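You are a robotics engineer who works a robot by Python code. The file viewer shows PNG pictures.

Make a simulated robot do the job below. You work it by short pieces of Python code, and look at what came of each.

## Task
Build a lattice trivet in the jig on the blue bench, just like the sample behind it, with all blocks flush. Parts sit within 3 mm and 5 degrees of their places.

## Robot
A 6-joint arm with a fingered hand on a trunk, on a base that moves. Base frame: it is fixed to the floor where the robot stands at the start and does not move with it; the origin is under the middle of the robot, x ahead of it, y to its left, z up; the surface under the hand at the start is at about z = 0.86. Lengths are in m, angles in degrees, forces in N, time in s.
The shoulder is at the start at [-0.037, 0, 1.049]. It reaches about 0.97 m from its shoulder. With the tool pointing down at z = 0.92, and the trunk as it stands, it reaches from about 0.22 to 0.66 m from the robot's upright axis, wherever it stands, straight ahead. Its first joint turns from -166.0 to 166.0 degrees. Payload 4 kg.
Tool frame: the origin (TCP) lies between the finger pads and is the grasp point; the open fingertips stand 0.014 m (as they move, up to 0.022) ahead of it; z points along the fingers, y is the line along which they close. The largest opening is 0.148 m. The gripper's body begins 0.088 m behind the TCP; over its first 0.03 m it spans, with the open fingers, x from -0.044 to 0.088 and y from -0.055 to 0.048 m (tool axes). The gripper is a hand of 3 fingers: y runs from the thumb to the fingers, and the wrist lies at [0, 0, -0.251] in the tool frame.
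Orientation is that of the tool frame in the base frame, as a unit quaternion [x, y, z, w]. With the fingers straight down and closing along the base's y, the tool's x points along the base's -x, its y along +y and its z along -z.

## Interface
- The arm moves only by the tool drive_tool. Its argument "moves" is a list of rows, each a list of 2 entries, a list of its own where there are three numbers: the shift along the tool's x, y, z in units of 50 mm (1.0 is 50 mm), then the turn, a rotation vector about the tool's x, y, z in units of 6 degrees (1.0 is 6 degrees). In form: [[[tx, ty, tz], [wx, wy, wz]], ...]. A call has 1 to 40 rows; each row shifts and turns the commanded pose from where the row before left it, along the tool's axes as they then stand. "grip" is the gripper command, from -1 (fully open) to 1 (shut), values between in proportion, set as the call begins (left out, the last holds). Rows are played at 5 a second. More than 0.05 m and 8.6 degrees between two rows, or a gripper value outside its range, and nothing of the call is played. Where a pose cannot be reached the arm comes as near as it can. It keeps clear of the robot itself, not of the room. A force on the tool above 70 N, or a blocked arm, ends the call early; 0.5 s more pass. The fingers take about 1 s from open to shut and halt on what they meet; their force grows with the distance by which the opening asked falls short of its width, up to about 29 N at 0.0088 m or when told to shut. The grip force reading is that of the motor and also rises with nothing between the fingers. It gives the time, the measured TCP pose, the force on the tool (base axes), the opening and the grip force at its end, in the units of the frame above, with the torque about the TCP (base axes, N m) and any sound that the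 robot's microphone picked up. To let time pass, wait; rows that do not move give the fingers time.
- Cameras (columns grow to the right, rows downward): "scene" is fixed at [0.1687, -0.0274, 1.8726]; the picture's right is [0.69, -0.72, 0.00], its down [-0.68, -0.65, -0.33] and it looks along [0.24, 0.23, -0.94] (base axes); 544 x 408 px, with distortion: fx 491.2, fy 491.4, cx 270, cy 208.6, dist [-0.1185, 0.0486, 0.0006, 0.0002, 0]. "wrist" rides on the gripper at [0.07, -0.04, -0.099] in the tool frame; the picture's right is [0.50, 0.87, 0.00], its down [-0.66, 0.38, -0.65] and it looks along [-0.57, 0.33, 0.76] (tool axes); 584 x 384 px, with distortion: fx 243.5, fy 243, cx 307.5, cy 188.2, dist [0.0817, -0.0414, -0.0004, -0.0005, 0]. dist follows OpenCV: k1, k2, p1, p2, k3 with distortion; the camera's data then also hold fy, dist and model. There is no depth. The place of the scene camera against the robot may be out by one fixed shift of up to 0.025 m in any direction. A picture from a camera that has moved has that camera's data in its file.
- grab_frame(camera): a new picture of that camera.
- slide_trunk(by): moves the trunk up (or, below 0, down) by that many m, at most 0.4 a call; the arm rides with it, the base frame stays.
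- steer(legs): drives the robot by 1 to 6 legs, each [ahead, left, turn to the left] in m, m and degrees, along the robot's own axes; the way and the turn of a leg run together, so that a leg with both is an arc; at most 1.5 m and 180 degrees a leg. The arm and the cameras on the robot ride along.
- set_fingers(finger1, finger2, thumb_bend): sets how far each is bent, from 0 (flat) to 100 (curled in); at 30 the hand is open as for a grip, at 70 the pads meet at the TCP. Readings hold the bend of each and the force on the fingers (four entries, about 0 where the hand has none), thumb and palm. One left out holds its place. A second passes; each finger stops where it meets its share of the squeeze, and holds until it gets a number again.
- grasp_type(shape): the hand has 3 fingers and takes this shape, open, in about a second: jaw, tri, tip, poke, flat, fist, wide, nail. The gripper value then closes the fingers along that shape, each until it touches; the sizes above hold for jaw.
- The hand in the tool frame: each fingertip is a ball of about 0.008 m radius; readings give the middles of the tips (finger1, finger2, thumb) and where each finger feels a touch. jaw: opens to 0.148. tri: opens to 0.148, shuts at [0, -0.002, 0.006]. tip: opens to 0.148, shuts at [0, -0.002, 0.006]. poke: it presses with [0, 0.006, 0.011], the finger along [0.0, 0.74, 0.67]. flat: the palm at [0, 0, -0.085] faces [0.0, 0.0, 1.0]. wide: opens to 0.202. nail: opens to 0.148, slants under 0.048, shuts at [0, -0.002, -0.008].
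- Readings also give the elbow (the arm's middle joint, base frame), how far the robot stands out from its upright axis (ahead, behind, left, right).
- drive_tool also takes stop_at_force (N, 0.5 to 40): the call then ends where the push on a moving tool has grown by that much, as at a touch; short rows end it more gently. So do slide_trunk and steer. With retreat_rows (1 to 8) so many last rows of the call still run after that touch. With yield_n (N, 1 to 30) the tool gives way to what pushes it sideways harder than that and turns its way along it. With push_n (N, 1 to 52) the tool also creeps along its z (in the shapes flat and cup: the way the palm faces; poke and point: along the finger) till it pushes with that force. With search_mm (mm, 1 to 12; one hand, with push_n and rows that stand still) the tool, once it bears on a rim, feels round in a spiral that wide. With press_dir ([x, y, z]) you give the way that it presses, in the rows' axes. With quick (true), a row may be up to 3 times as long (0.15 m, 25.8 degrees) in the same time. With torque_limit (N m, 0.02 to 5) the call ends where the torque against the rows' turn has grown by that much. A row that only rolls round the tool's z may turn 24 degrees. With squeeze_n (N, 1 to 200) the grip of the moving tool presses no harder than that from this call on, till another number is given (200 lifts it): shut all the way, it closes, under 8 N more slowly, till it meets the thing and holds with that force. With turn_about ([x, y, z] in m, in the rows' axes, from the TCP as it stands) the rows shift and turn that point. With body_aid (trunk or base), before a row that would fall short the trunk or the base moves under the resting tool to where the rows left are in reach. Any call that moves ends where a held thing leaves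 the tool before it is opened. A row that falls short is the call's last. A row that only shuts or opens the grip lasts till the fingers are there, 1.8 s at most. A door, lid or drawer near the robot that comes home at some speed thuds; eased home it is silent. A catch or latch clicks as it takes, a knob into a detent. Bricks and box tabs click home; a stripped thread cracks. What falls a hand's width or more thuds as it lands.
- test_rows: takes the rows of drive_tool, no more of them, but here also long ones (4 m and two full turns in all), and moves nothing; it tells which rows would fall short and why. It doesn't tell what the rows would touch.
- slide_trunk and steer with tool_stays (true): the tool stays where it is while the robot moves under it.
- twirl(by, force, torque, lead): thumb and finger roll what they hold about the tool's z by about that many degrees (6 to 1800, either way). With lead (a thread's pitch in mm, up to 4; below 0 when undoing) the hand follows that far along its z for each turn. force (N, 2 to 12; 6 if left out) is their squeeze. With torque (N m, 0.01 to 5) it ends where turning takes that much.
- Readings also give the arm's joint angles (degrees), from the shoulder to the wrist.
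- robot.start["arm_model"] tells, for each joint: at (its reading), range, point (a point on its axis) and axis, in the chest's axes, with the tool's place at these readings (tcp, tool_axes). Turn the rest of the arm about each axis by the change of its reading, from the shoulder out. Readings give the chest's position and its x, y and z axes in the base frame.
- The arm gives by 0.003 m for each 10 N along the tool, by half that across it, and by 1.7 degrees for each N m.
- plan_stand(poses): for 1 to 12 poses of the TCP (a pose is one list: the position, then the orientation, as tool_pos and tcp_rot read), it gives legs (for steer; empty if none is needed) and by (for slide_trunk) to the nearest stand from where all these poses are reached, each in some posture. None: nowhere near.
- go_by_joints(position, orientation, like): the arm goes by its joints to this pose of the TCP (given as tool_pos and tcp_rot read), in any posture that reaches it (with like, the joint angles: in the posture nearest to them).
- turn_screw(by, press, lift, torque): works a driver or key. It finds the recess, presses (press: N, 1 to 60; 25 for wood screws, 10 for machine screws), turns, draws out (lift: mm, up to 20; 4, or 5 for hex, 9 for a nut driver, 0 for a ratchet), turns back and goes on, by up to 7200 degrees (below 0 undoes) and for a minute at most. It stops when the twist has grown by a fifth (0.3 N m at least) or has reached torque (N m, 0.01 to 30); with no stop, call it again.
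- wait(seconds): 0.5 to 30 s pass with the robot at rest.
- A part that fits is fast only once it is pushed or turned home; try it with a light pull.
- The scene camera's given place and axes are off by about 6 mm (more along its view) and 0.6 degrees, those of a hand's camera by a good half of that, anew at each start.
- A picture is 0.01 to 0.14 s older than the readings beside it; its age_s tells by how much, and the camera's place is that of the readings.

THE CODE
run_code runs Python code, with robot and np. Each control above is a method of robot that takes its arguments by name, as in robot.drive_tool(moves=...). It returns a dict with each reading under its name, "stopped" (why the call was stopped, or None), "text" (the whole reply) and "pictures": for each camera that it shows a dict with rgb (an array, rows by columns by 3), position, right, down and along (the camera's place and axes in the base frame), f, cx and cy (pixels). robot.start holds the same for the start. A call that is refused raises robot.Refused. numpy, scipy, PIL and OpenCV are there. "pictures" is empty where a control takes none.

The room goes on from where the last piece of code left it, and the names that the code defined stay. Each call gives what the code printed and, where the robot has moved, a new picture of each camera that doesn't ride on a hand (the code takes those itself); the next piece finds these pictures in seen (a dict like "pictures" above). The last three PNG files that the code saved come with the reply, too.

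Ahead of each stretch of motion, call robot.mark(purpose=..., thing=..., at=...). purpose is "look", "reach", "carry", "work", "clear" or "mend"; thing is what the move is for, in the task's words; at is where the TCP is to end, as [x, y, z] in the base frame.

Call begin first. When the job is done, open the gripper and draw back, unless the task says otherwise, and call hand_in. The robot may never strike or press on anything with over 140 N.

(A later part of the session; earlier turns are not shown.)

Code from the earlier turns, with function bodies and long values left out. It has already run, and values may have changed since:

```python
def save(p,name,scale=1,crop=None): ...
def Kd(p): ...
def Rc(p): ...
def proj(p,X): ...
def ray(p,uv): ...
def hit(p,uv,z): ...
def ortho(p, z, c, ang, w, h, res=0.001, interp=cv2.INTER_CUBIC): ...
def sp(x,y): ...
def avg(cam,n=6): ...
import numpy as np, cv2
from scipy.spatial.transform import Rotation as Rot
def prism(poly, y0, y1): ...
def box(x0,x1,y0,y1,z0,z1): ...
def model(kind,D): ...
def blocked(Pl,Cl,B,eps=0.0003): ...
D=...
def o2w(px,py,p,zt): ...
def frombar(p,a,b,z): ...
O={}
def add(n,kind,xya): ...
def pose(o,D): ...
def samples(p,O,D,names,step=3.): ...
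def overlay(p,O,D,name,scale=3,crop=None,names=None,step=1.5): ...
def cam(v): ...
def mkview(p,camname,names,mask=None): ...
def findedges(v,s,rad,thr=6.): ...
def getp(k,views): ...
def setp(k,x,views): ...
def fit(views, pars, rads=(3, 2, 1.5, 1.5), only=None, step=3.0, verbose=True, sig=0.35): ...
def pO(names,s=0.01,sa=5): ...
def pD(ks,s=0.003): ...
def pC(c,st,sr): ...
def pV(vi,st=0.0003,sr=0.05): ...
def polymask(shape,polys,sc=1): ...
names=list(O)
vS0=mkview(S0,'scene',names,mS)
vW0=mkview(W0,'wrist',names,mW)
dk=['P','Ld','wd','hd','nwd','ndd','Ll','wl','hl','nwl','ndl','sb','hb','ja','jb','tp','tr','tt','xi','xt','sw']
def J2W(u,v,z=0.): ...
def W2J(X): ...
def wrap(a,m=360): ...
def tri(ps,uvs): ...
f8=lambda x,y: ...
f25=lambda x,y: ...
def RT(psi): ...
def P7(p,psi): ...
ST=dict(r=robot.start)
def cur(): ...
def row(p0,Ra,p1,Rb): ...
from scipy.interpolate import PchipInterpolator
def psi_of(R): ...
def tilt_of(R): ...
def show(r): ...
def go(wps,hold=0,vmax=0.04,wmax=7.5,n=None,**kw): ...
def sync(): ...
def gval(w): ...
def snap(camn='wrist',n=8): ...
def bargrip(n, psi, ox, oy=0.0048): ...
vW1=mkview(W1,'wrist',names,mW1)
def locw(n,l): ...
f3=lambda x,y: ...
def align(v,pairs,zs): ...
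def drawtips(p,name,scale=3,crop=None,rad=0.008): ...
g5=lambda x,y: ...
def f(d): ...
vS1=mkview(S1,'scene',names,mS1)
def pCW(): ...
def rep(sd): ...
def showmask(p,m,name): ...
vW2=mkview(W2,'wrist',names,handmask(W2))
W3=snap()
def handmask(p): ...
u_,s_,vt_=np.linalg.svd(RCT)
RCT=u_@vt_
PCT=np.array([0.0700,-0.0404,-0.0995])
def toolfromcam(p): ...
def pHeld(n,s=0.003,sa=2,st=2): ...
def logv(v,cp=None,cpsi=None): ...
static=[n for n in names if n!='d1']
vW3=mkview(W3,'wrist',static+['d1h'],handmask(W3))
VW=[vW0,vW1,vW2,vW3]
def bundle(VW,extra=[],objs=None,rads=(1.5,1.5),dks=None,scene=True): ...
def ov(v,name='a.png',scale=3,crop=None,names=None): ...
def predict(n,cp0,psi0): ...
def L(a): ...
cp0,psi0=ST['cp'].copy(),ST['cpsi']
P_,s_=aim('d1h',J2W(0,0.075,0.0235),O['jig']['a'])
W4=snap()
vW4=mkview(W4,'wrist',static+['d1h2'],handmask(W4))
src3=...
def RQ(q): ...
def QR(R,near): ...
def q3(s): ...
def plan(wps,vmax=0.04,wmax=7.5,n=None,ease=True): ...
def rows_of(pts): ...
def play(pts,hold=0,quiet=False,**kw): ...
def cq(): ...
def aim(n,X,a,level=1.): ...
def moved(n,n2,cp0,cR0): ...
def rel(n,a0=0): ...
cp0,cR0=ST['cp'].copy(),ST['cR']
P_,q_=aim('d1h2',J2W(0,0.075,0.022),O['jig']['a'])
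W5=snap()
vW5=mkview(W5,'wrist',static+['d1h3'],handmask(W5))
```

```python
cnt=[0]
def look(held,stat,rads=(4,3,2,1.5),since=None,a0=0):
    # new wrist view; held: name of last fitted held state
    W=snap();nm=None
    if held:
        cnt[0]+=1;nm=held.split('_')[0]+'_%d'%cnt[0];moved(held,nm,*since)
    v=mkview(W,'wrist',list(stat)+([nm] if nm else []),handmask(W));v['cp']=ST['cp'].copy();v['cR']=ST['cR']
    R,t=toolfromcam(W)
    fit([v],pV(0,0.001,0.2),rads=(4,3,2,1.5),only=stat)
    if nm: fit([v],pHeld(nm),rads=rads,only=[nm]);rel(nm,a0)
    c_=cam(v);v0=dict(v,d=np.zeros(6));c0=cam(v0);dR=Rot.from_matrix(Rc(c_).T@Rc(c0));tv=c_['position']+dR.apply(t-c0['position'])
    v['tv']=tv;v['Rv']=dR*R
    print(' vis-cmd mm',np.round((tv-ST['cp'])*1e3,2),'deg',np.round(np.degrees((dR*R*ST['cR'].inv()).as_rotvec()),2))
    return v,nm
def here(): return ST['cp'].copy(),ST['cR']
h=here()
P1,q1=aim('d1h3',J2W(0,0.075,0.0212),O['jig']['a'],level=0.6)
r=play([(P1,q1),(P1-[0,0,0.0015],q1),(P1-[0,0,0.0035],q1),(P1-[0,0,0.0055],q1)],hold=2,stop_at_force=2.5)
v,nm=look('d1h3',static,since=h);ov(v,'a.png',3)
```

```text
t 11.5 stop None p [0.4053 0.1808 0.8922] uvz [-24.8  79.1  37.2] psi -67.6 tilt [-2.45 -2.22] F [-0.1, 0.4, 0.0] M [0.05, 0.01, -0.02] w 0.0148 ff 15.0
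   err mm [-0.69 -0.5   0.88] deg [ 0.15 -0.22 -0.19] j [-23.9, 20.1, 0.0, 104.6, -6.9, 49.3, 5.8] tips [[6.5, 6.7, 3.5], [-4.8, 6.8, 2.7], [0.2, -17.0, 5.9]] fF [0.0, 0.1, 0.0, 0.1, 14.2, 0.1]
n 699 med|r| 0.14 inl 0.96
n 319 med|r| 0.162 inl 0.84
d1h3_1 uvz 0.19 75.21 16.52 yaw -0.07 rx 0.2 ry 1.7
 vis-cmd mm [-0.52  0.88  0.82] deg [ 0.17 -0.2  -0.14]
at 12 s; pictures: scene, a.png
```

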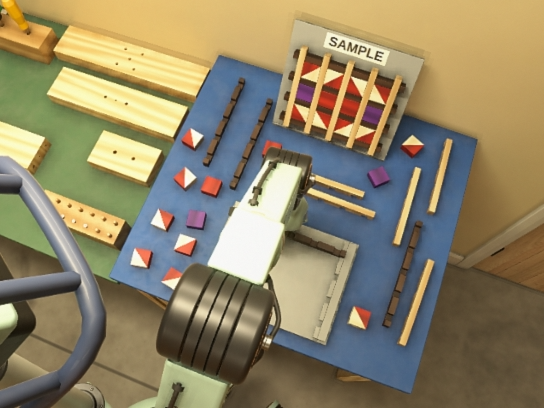

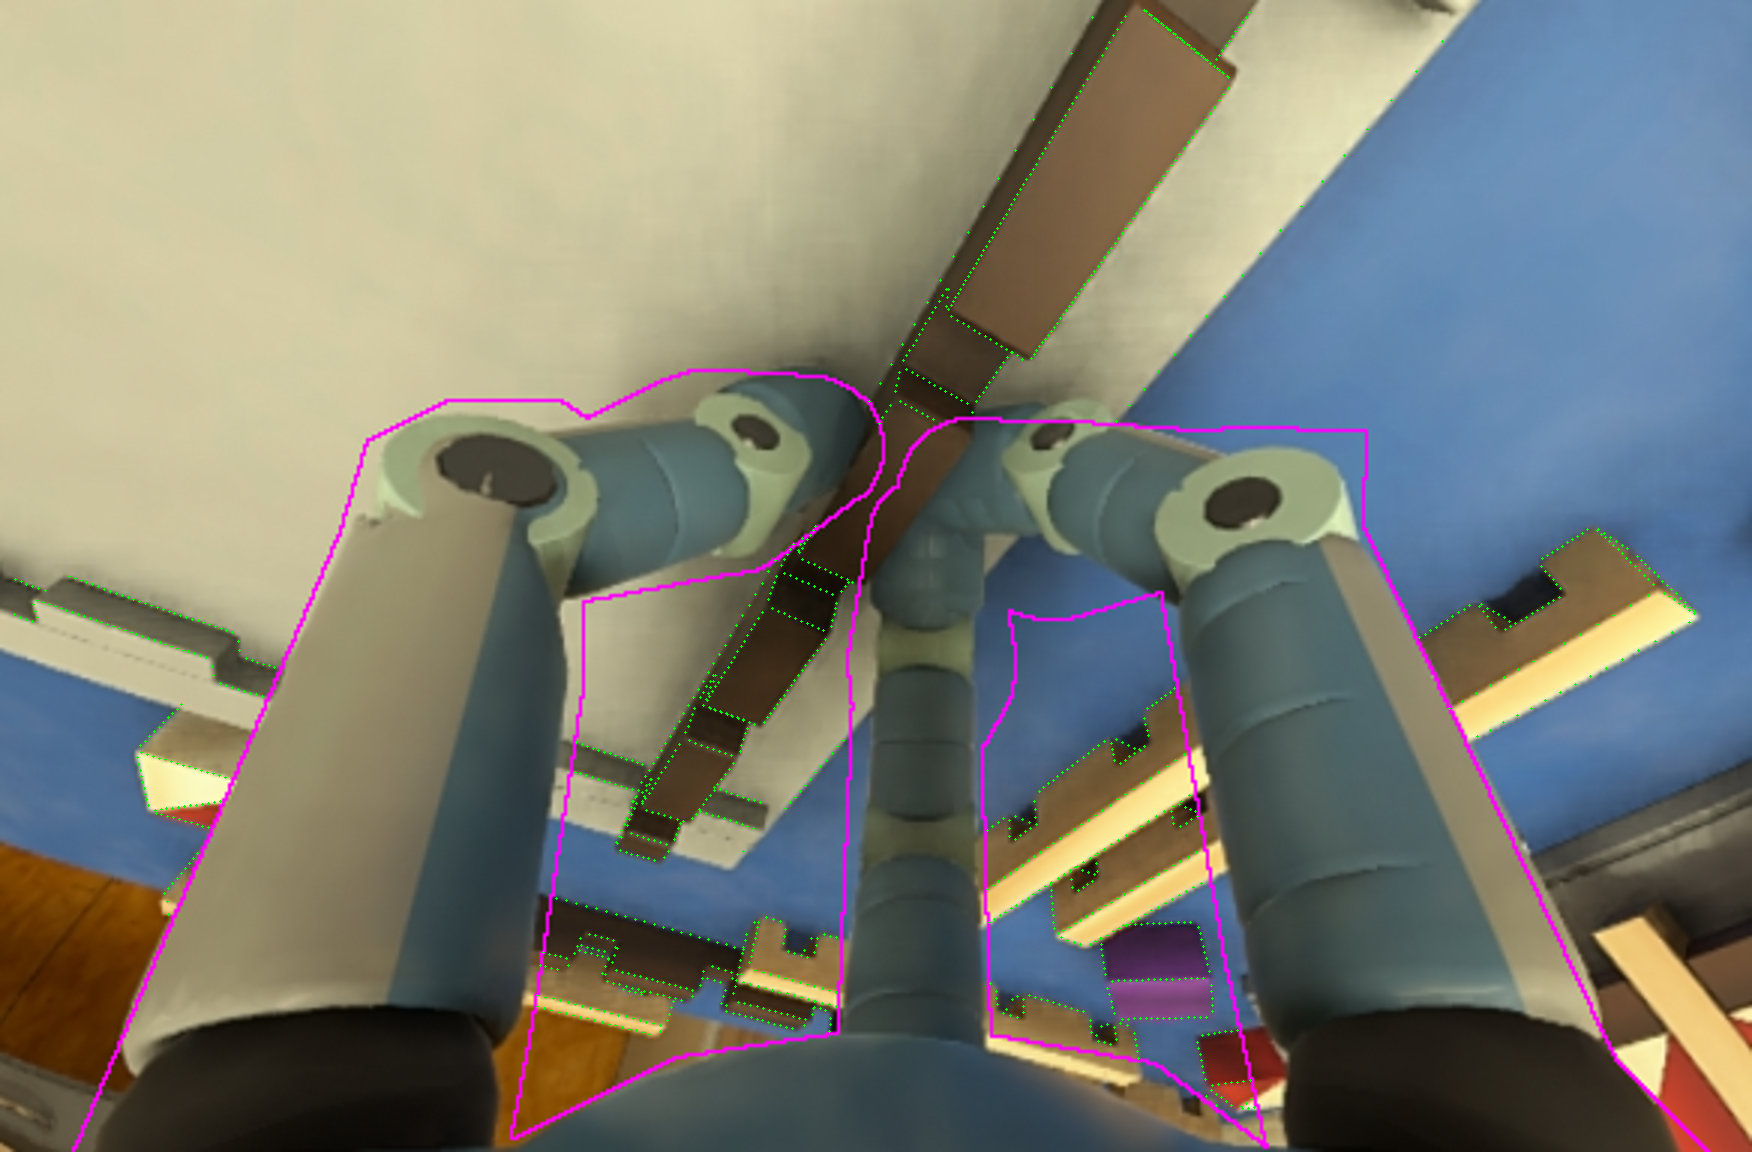

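```python
vW6=v
for rr in [(6,5,4,3,2,1.5),(5,3,2,1.5,1.5)]:
    sd=fit([v],pHeld(nm),rads=rr,only=[nm],step=2.);rel(nm)
print({k[2]:round(float(s),5) for k,s in sd.items()})
save(v['raw'],'a.png',8,(290,0,490,140));ov(v,'b.png',8,(290,0,490,140))
S2=snap('scene',3);save(S2,'c.png',8,(215,180,375,300))
```

```text
n 460 med|r| 0.158 inl 0.85
d1h3_1 uvz 0.20 75.22 16.51 yaw -0.08 rx 0.22 ry 1.68
n 454 med|r| 0.153 inl 0.85
d1h3_1 uvz 0.20 75.21 16.53 yaw -0.08 rx 0.21 ry 1.67
{'x': 5e-05, 'y': 3e-05, 'dz': 9e-05, 'a': 0.02642, 'rx': 0.16834, 'ry': 0.06778}
at 12 s; pictures: a.png, b.png, c.png
```

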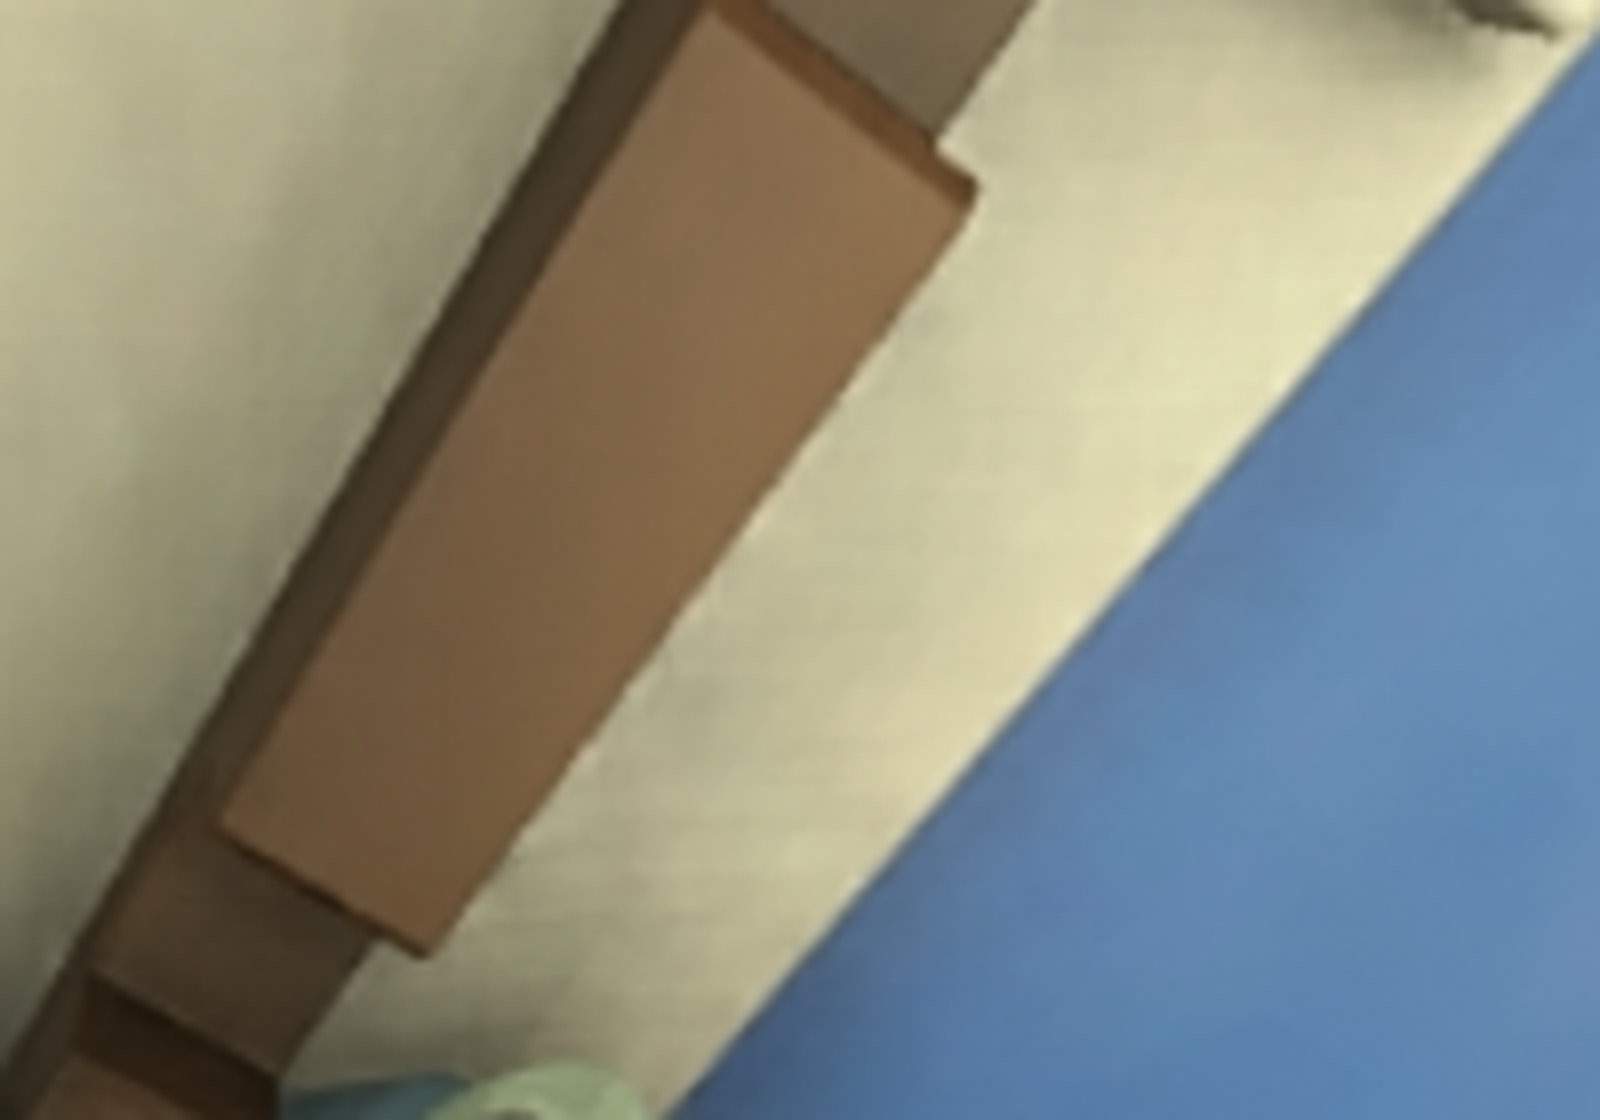

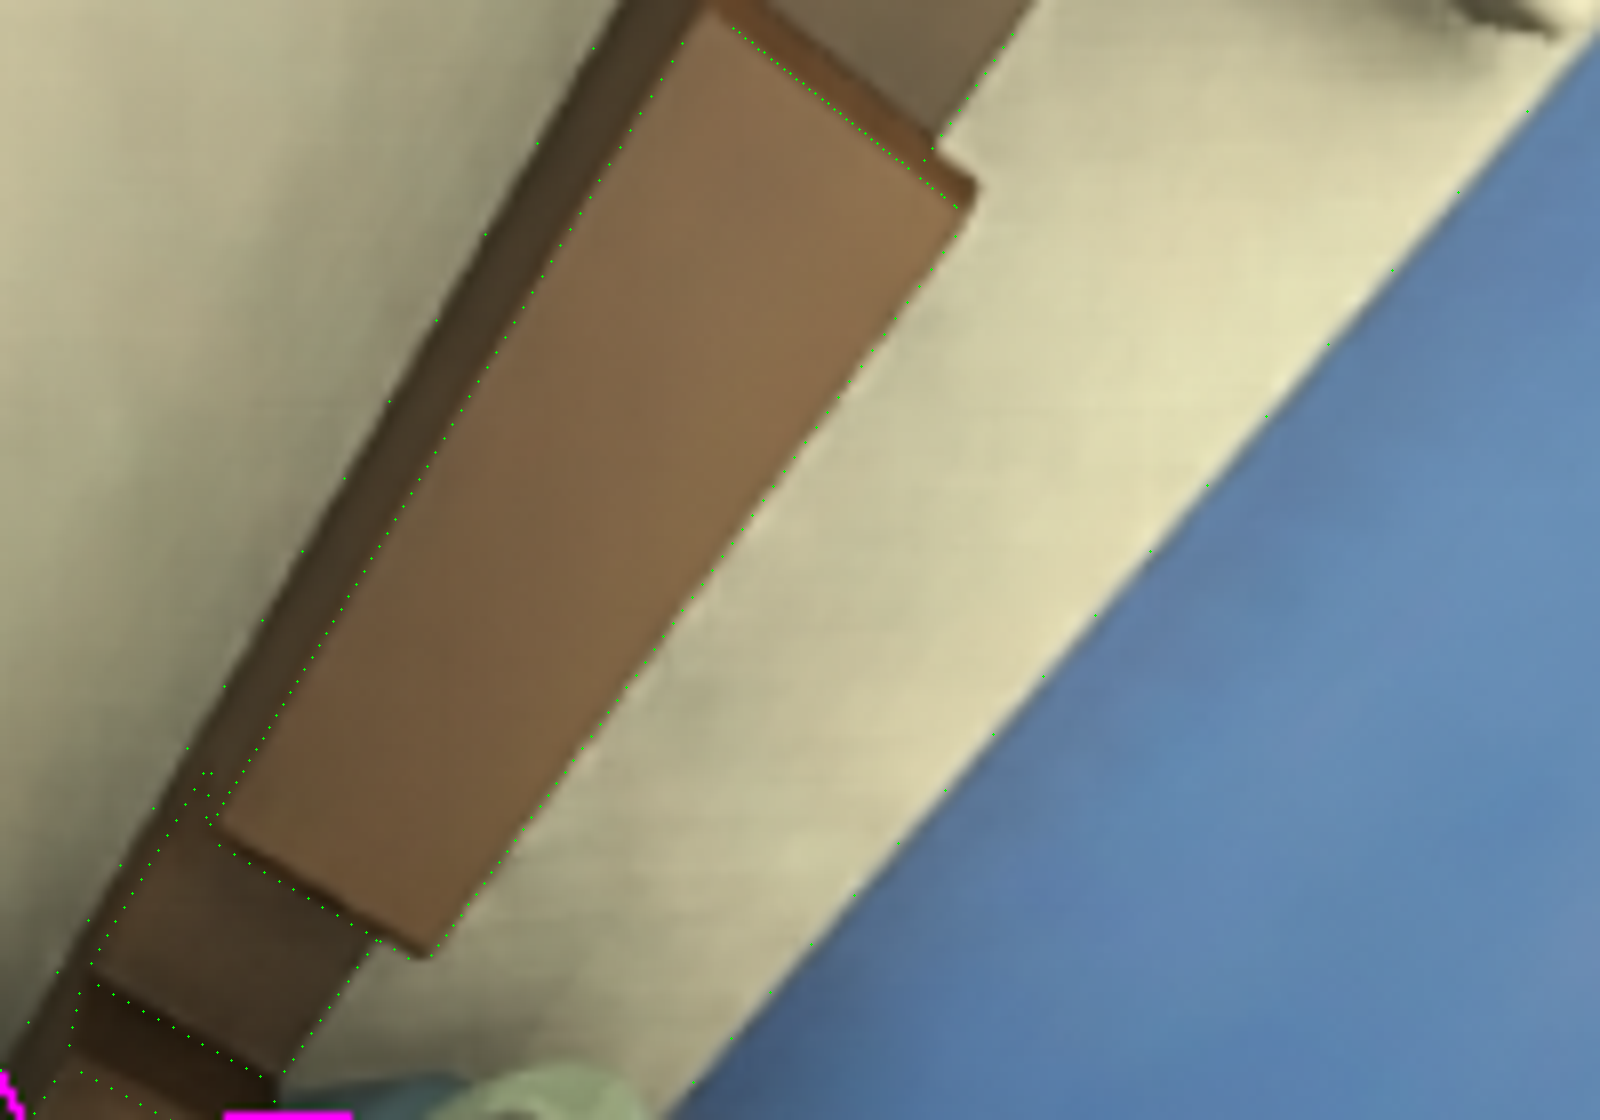

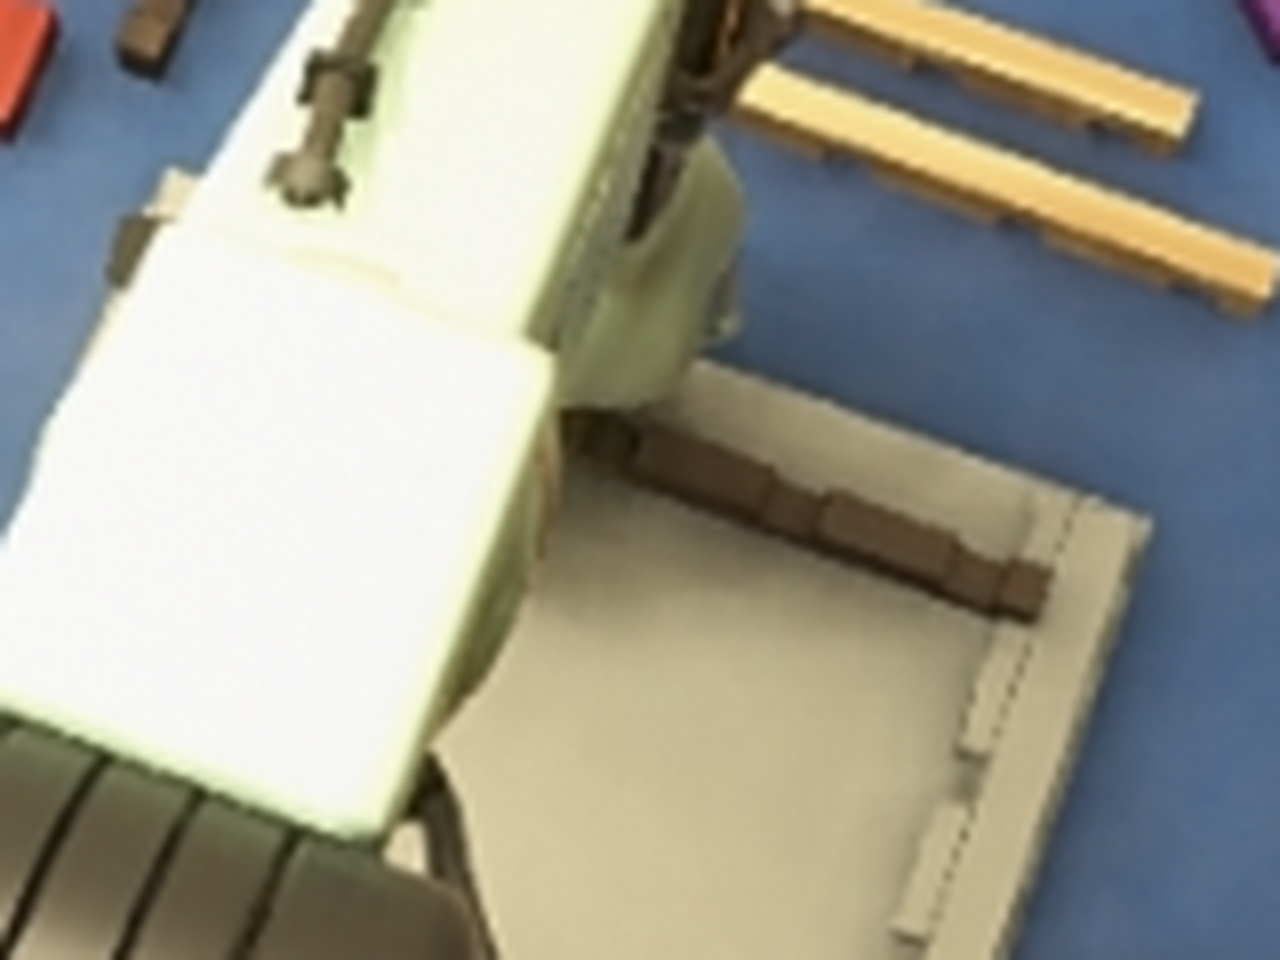

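```python
src=open('lib.py').read()
src=src.replace("c=k*P; poly+=[(c+nw/2,h),(c+nw/2,h-nd),(c-nw/2,h-nd),(c-nw/2,h)]",
 "c=k*P;cw,ch=D['cw'],D['ch'];poly+=[(c+nw/2+cw,h),(c+nw/2,h-ch),(c+nw/2,h-nd),(c-nw/2,h-nd),(c-nw/2,h-ch),(c-nw/2-cw,h)]")
src=src.replace("B.append([c+nw/2,x,-w/2,w/2,0,h]);x=c-nw/2","B.append([c+nw/2,x,-w/2,w/2,0,h-ch]);B.append([c+nw/2+cw,x-(cw if k<2 else 0),-w/2,w/2,0,h]);x=c-nw/2")
src=src.replace("B.append([-L/2,x,-w/2,w/2,0,h])\n        E=prism(poly,-w/2,w/2)\n    elif kind=='light'","B.append([-L/2,x,-w/2,w/2,0,h-ch]);B.append([-L/2,x-cw,-w/2,w/2,0,h])\n        E=prism(poly,-w/2,w/2)\n    elif kind=='light'")
# skip the faint crease between chamfer and wall unless it is a silhouette
src2=open('lib.py','w').write(src);exec(src)
def samples(p,O,D,names,step=3.):
    out=[];C=p['position'];Ms={k:model(k,D) for k in set(o['kind'] for o in O.values())}
    Ps={n:pose(o,D) for n,o in O.items()}
    H,W=p['rgb'].shape[:2]
    for n in names:
        E,B=Ms[O[n]['kind']];R,t=Ps[n];Cl=(C-t)@R
        ei=[];ts=[]
        uvA=proj(p,E[:,0]@R.T+t);uvB=proj(p,E[:,1]@R.T+t)
        for i,(a,b,n1,n2) in enumerate(E):
            v=Cl-(a+b)/2
            if max(v@n1,v@n2)<=0: continue
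            if 0.7<n1@n2<0.9999 and min(v@n1,v@n2)>0: continue
            L=np.linalg.norm(uvA[i]-uvB[i])
            if L>2000: L=np.linalg.norm(a-b)/np.linalg.norm(v)*p['f']*1.5
            if L<4.5: continue
            k=max(1,int((L-4)/step)+1); k=min(k,120)
            tt=np.linspace(2.2/L,1-2.2/L,k) if k>1 else [0.5]
            ei+=[i]*k;ts+=list(tt)
        if not ei: continue
        ei=np.array(ei);ts=np.array(ts)
        Pl=E[ei,0]+(E[ei,1]-E[ei,0])*ts[:,None];Pw=Pl@R.T+t
        uv=proj(p,Pw);ok=(uv[:,0]>3)&(uv[:,0]<W-4)&(uv[:,1]>3)&(uv[:,1]<H-4)
        if not ok.any(): continue
        ei,ts,Pw,uv=ei[ok],ts[ok],Pw[ok],uv[ok];ok=np.ones(len(ei),bool)
        for m,o in O.items():
            R2,t2=Ps[m]
            if np.linalg.norm(t2-t)<0.45: ok&=~blocked((Pw-t2)@R2,(C-t2)@R2,Ms[o['kind']][1],0.00015)
        if 'mask' in p: ok&=~p['mask'][uv[:,1].round().astype(int),uv[:,0].round().astype(int)]
        if not ok.any(): continue
        ei,ts,Pw,uv=ei[ok],ts[ok],Pw[ok],uv[ok]
        d=(E[ei,1]-E[ei,0]);d=d/np.linalg.norm(d,axis=1)[:,None]@R.T
        tg=proj(p,Pw+d*1e-4)-uv;tg/=np.linalg.norm(tg,axis=1)[:,None]
        out.append(dict(n=n,ei=ei,ts=ts,uv=uv,nr=np.c_[-tg[:,1],tg[:,0]]))
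    return out
D.update(nwd=0.0135,cw=0.001,ch=0.002)
dk+=['cw','ch']
VW+=[vW5,vW6]
sd=bundle(VW,sum([pHeld(n) for n in('d1h','d1h2','d1h3',nm)],[]),rads=(2,1.5,1.5))
for n in('d1h','d1h2','d1h3',nm):rel(n)
ov(vW6,'b.png',8,(290,0,490,140));ov(vW6,'a.png',8,(170,170,330,310))
```

```text
n 10988 med|r| 0.139 inl 0.93
{'P': (50.06, 0.1), 'Ld': (236.71, 0.47), 'wd': (12.82, 0.03), 'hd': (19.37, 0.07), 'nwd': (13.52, 0.09), 'ndd': (9.96, 0.07), 'Ll': (186.97, 0.36), 'wl': (13.3, 0.05), 'hl': (19.43, 0.06), 'nwl': (13.84, 0.1), 'ndl': (9.98, 0.07), 'sb': (36.09, 0.08), 'hb': (19.19, 0.06), 'ja': (139.81, 0.25), 'jb': (109.61, 0.2), 'tp': (11.69, 0.09), 'tr': (19.88, 0.13), 'tt': (19.84, 0.1), 'xi': (119.3, 0.22), 'xt': (109.97, 0.2), 'sw': (14.06, 0.13), 'cw': (1.03, 0.04), 'ch': (3.41, 0.35), 'zt': (855.47, 2.65)}
wrist [ 2.54  4.38 11.52] [ 0.25  0.15 -0.3 ] [0.64, 1.8, 1.96, 0.61, 2.47, 2.86]
jig {'x': 0.3418, 'y': 0.1273, 'a': -67.4862, 'dz': 0.0} [0.0005, 0.0005, 0.2141]
 camtool-read mm [-1.24 -0.44  1.3 ] deg [ 0.05  0.03 -0.02] | vis-cam mm [-0.21 -0.13  0.15] deg [0.   0.03 0.01]
 camtool-read mm [-1.53  0.2   1.08] deg [-0.1  -0.06  0.01] | vis-cam mm [0.42 0.01 0.3 ] deg [-0.01  0.04  0.06]
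 camtool-read mm [0.89 0.45 1.75] deg [0.09 0.01 0.06] | vis-cam mm [ 0.06  0.21 -0.59] deg [-0.   -0.02  0.01]
 camtool-read mm [ 0.98  1.07 -1.01] deg [ 0.11  0.05 -0.05] | vis-cam mm [-0.7  -0.49  0.93] deg [-0.01  0.01 -0.04]
 camtool-read mm [-1.75  1.08 -0.61] deg [ 0.04 -0.    0.19] | vis-cam mm [ 0.92 -0.17 -0.02] deg [-0.   -0.04 -0.08]
 camtool-read mm [-0.2   1.05  1.16] deg [0.18 0.02 0.02] | vis-cam mm [-0.42  0.01 -0.45] deg [-0.03  0.03  0.  ]
 camtool-read mm [0.34 0.6  0.42] deg [ 0.04  0.08 -0.  ] | vis-cam mm [-0.07  0.59 -0.31] deg [-0.01 -0.05  0.04]
d1h uvz -7.44 139.95 0.34 yaw -4.87 rx 1.41 ry 0.01
d1h2 uvz 0.24 76.19 23.33 yaw 1.86 rx 3.39 ry 1.11
d1h3 uvz -0.46 74.98 22.14 yaw 0.33 rx 0.24 ry 0.75
d1h3_1 uvz 0.59 75.13 16.63 yaw -0.02 rx 0.19 ry 1.83
at 12 s; pictures: b.png, a.png
```

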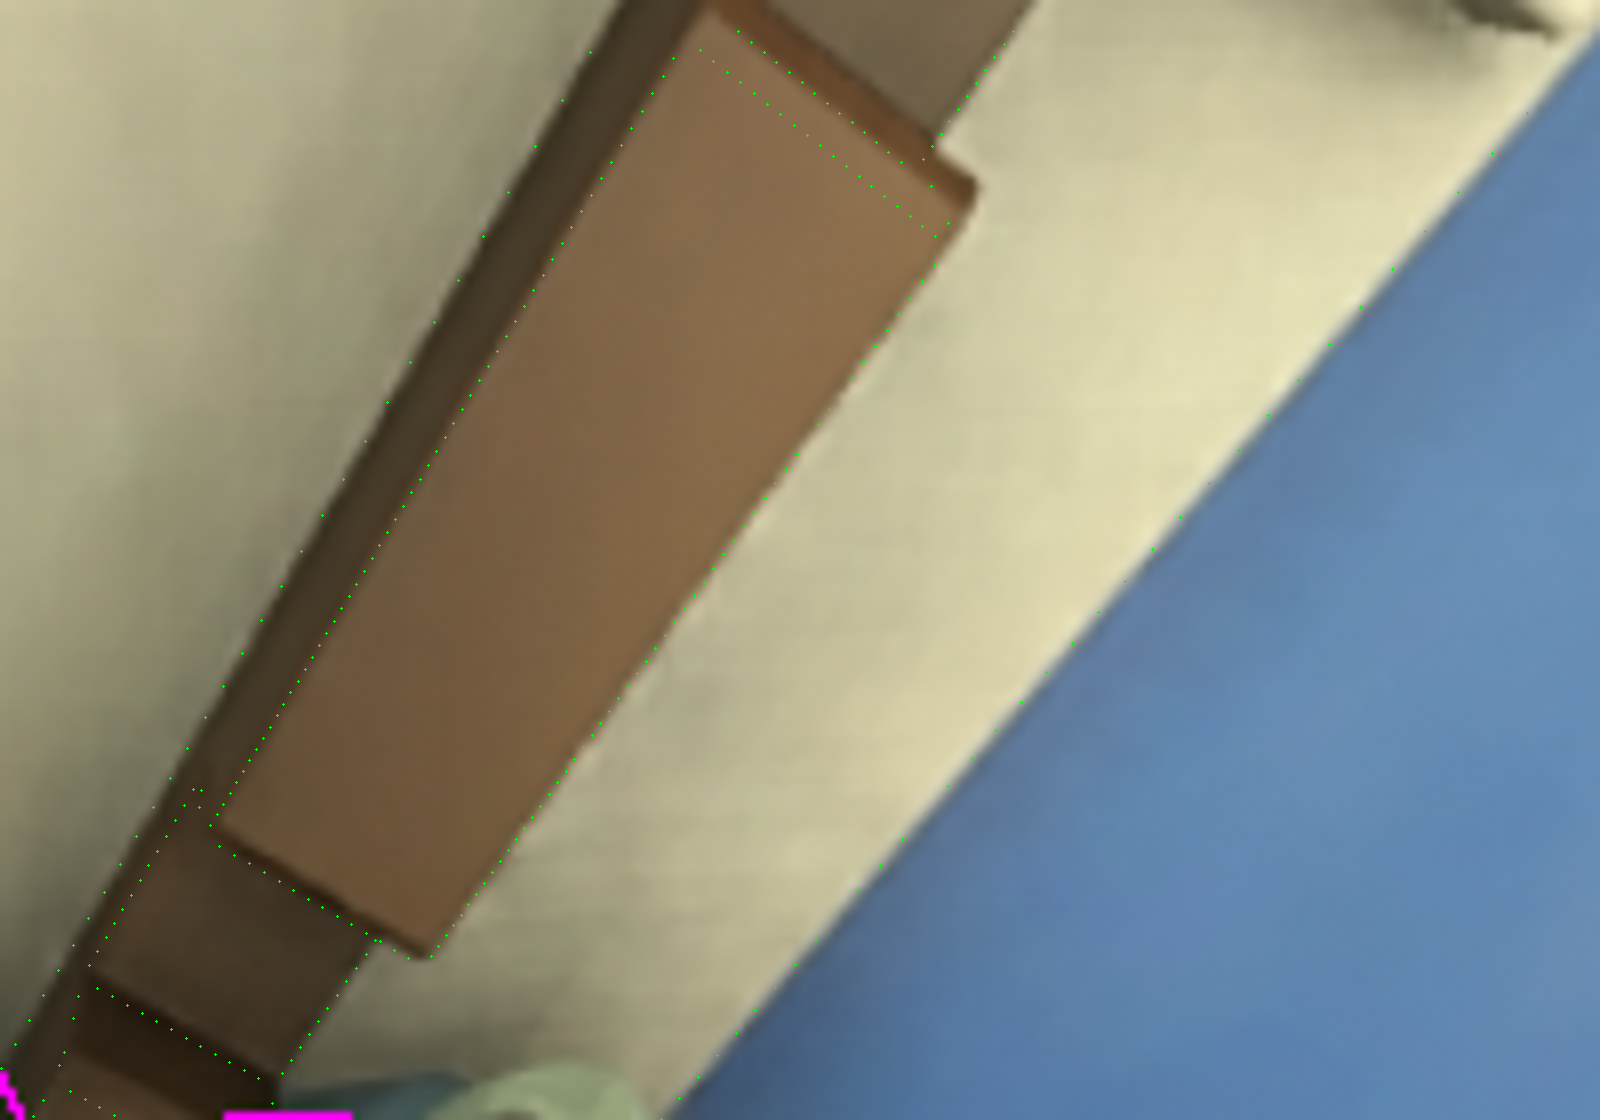

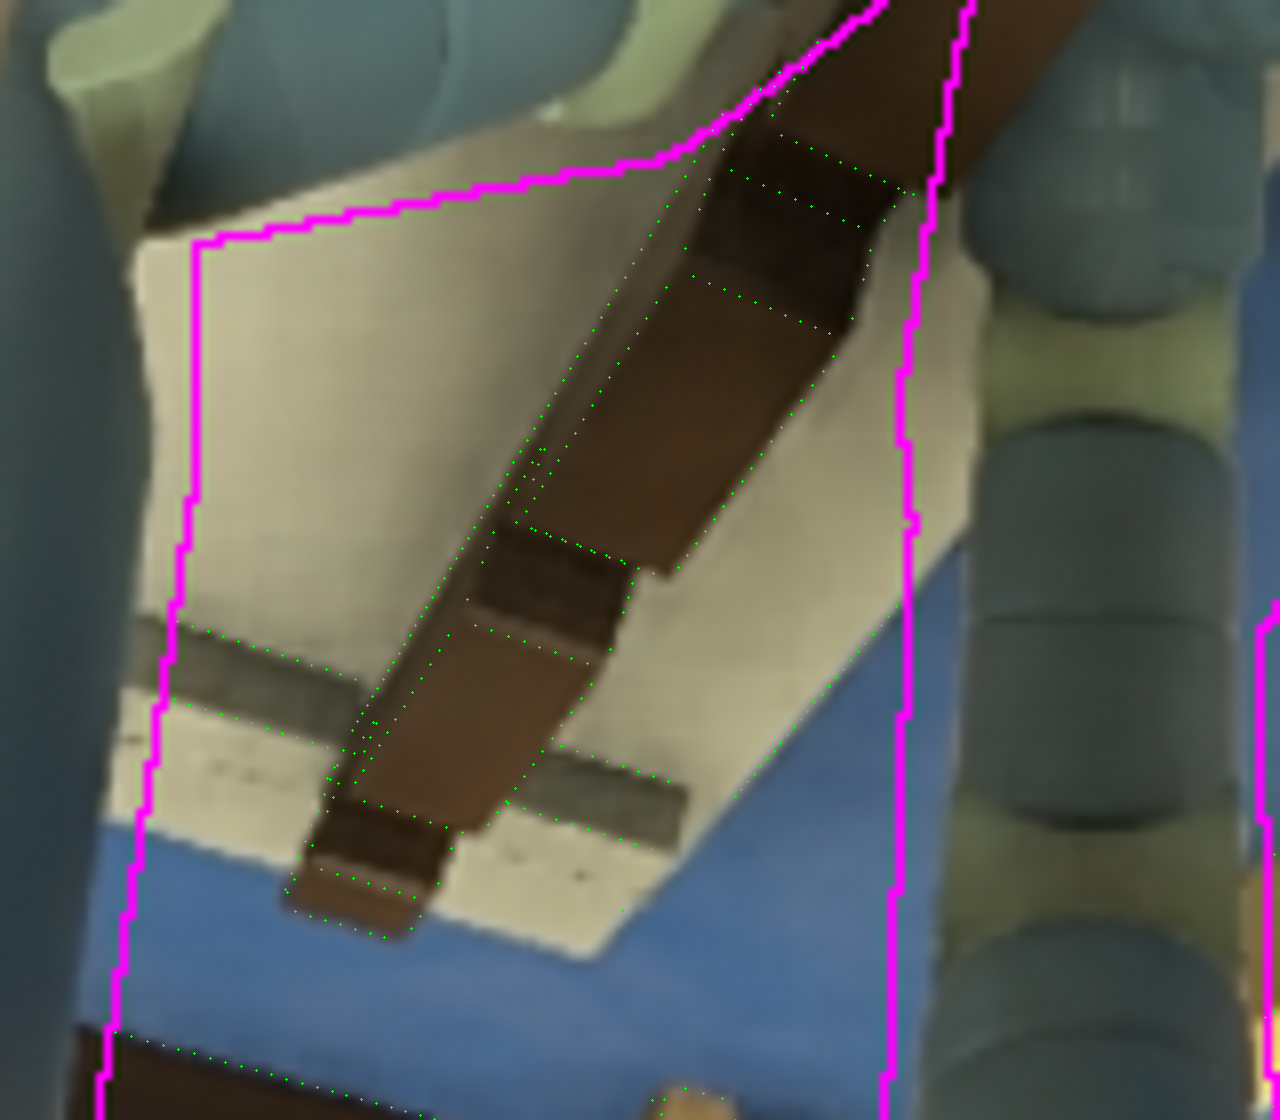

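```python
import copy
def cost(v,n,rad=1.5):
    p=cam(v);s=samples(p,{k:O[k] for k in v['names']},D,[n],2.)[0];ok,tg,w=findedges(v,s,rad);r=((tg-s['uv'])*s['nr']).sum(1)
    return np.mean(np.where(ok,np.minimum(r*r,0.6),0.6))
base=copy.deepcopy(O[nm]);res=[]
for ch in(0.0012,0.002,0.003):
  for du in(-0.0012,-0.0006,0):
    O[nm]=dict(base);d_=J2W(du,0)-J2W(0,0);O[nm]['x']+=d_[0];O[nm]['y']+=d_[1];D.update(nwd=0.0134,cw=0.0012,ch=ch)
    fit([vW6],pHeld(nm)+pD(['nwd','cw','ch'],0.0005),rads=(2,1.5,1.5,1.5),only=[nm],step=2.,verbose=False)
    c_=cost(vW6,nm);res.append((c_,dict(O[nm]),{k:D[k] for k in('nwd','cw','ch')}));print(round(c_,4),[round(D[k]*1e3,2) for k in('nwd','cw','ch')],end=' ');rel(nm)
res.sort(key=lambda x:x[0]);O[nm]=res[0][1];D.update(res[0][2])
ov(vW6,'b.png',8,(290,0,490,140));ov(vW6,'a.png',8,(170,170,330,310))
```

```text
0.1316 [np.float64(13.8), np.float64(0.76), np.float64(1.79)] d1h3_1 uvz -0.83 74.96 17.64 yaw 0.0 rx 0.42 ry 1.94
0.1114 [np.float64(13.36), np.float64(1.08), np.float64(0.98)] d1h3_1 uvz -0.62 74.97 17.53 yaw 0.01 rx 0.41 ry 2.0
0.1423 [np.float64(13.94), np.float64(0.79), np.float64(1.6)] d1h3_1 uvz 0.39 75.12 16.75 yaw -0.02 rx 0.26 ry 1.84
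0.1104 [np.float64(13.36), np.float64(1.21), np.float64(2.85)] d1h3_1 uvz -0.60 74.97 17.55 yaw 0.01 rx 0.39 ry 1.95
0.1103 [np.float64(13.36), np.float64(1.21), np.float64(2.85)] d1h3_1 uvz -0.60 74.97 17.55 yaw 0.01 rx 0.39 ry 1.95
0.1432 [np.float64(13.76), np.float64(0.93), np.float64(2.15)] d1h3_1 uvz 0.48 75.12 16.73 yaw -0.02 rx 0.25 ry 1.85
0.1074 [np.float64(13.27), np.float64(1.23), np.float64(3.15)] d1h3_1 uvz -0.57 74.97 17.54 yaw 0.01 rx 0.39 ry 1.95
0.1074 [np.float64(13.27), np.float64(1.23), np.float64(3.15)] d1h3_1 uvz -0.57 74.97 17.54 yaw 0.01 rx 0.39 ry 1.95
0.1425 [np.float64(13.51), np.float64(1.15), np.float64(2.86)] d1h3_1 uvz 0.60 75.13 16.70 yaw -0.02 rx 0.24 ry 1.86
at 12 s; pictures: b.png, a.png
```

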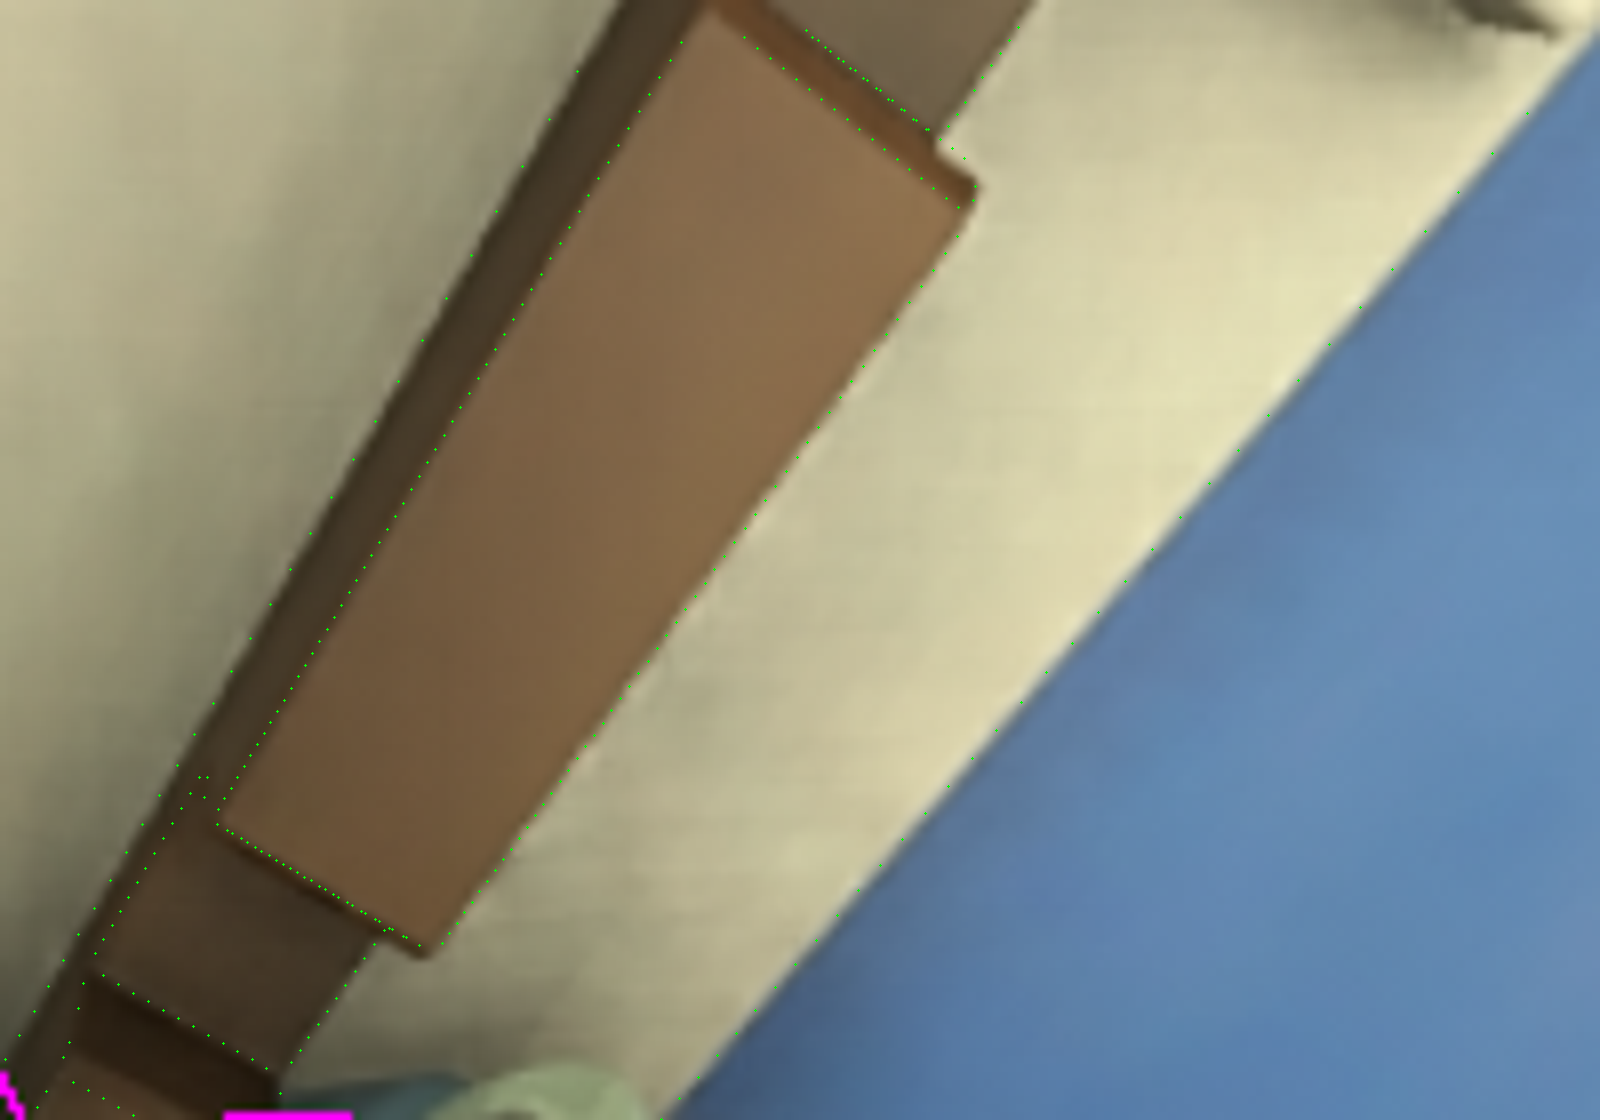

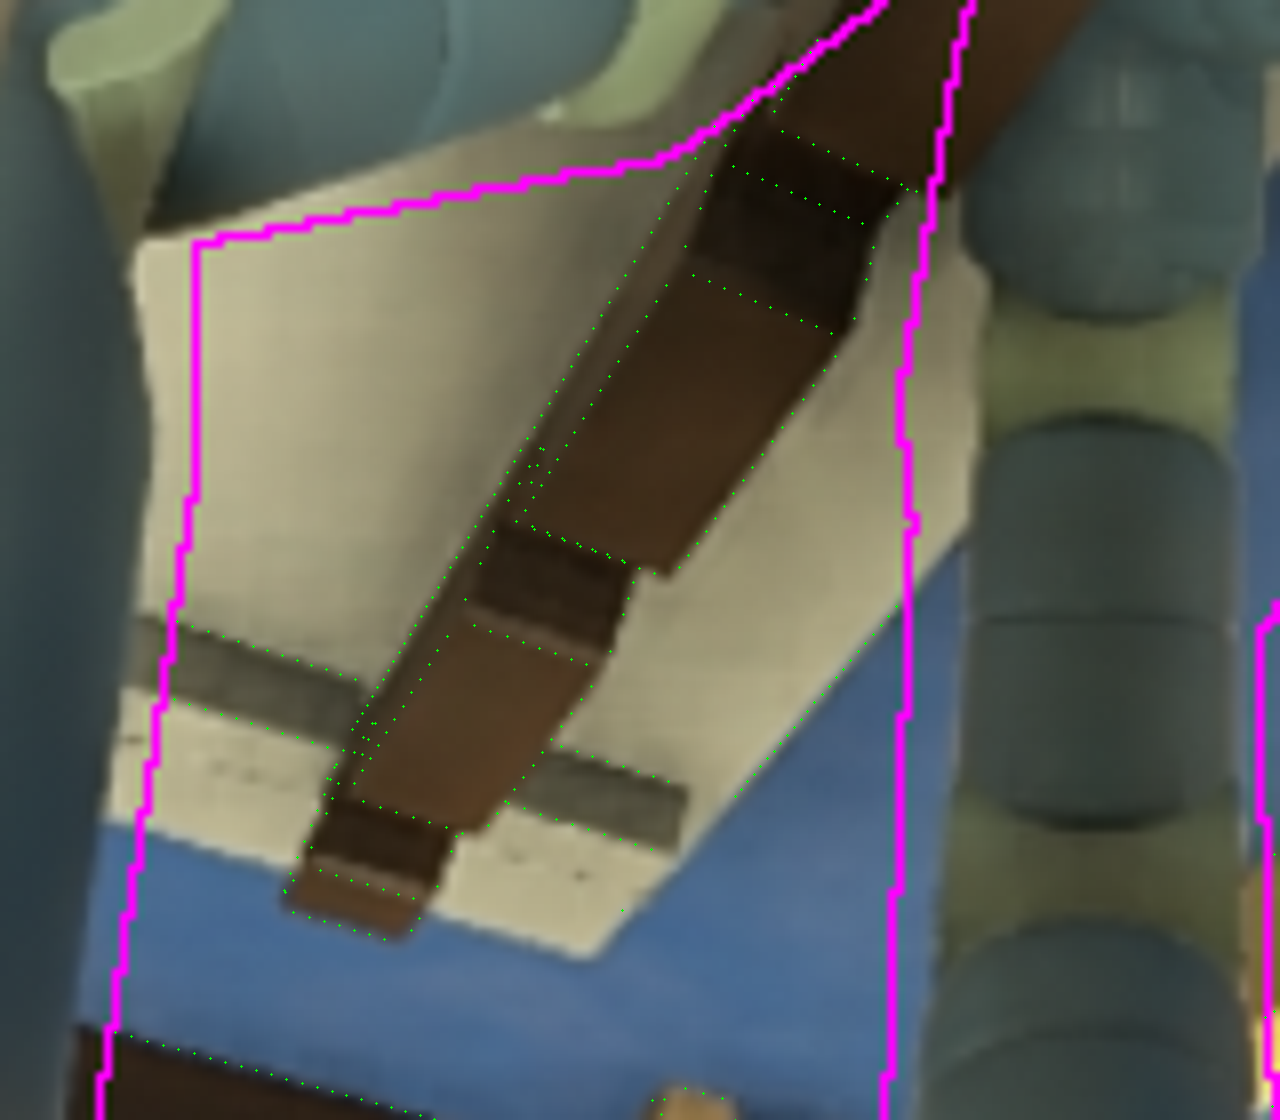

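```python
O[nm]=res[[i for i,x in enumerate(res) if x[2]['ch']<0.0012][0]][1];D.update(nwd=0.0134,cw=0.0011,ch=0.0011)
def uv(du,dv,dz=0.): return J2W(du,dv,dz)-J2W(0,0,0)
h=here();q=cq()
r=play([(h[0]+uv(0.0008,0,-0.0005),q),(h[0]+uv(0.0008,0,-0.002),q),(h[0]+uv(0.0008,0,-0.004),q)],hold=2,stop_at_force=3)
print([l for l in r['text'].split('\n') if 'mean' in l])
v,nm=look(nm,static,since=h);ov(v,'a.png',3);vW7=v
```

```text
t 12.7 stop stopped in row 4: the force on the tool changed by as much as was asked; the commanded pose now lies on the row's line, as far along as the tool got p [0.4069 0.1811 0.8911] uvz [-24.8  80.7  35.6] psi -67.6 tilt [-2.45 -2.22] F [0.2, 0.6, 0.8] M [0.0, 0.03, 0.0] w 0.015 ff 15.3
   err mm [0.6  0.54 3.78] deg [ 0.15 -0.22 -0.19] j [-23.9, 20.1, 0.0, 104.6, -6.9, 49.2, 5.8] tips [[6.5, 6.7, 3.5], [-4.8, 6.8, 2.7], [0.2, -17.0, 5.9]] fF [0.1, 0.0, 0.0, 0.0, 14.9, 0.0]
clock: 12.7
tool_pos: [0.4069, 0.1811, 0.8911]
tcp_rot: [0.556, 0.831, -0.028, -0.007]
wrist_force: [0.2, 0.6, 0.8]
moment: [0.0, 0.03, 0.0]
gripper_width: 0.015
finger_force: 15.3
shape: jaw
bend: [71.0, 71.0, 65.0]
finger forces: [0.1, 0.0, 0.0, 0.0, 14.9, 0.0]
fingertips: [[0.0065, 0.0067, 0.0035], [-0.0048, 0.0068, 0.0027], [0.0002, -0.017, 0.0059]]
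touch: [-, -, [0.0005, -0.0122, 0.0045]]
joint angles: [-23.9, 20.1, 0.0, 104.6, -6.9, 49.2, 5.8]
elbow: [0.1721, 0.0656, 1.3556]
joints allow a turn about the tool's z of: [160.0, -170.0]
trunk travel left (down, up): [-0.2, 0.117]
robot x, y, heading: [0.0004, 0.0035, -0.1]
stands out: [0.476, 0.309, 0.344, 0.26]
chest position: [-0.0661, 0.0009, 1.0533]
chest axes: [[0.9839, 0.0, -0.1788], [0.0, 1.0, 0.0], [0.1788, 0.0, 0.9839]]
stopped in row 4: the force on the tool changed by as much as was asked; the commanded pose now lies on the row's line, as far along as the tool got
[]
n 748 med|r| 0.117 inl 0.96
n 315 med|r| 0.148 inl 0.89
d1h3_2 uvz 0.57 75.15 15.94 yaw -0.18 rx 0.06 ry 2.14
 vis-cmd mm [-0.58  1.48  4.28] deg [ 0.14 -0.19 -0.17]
at 13 s; pictures: scene, a.png
```

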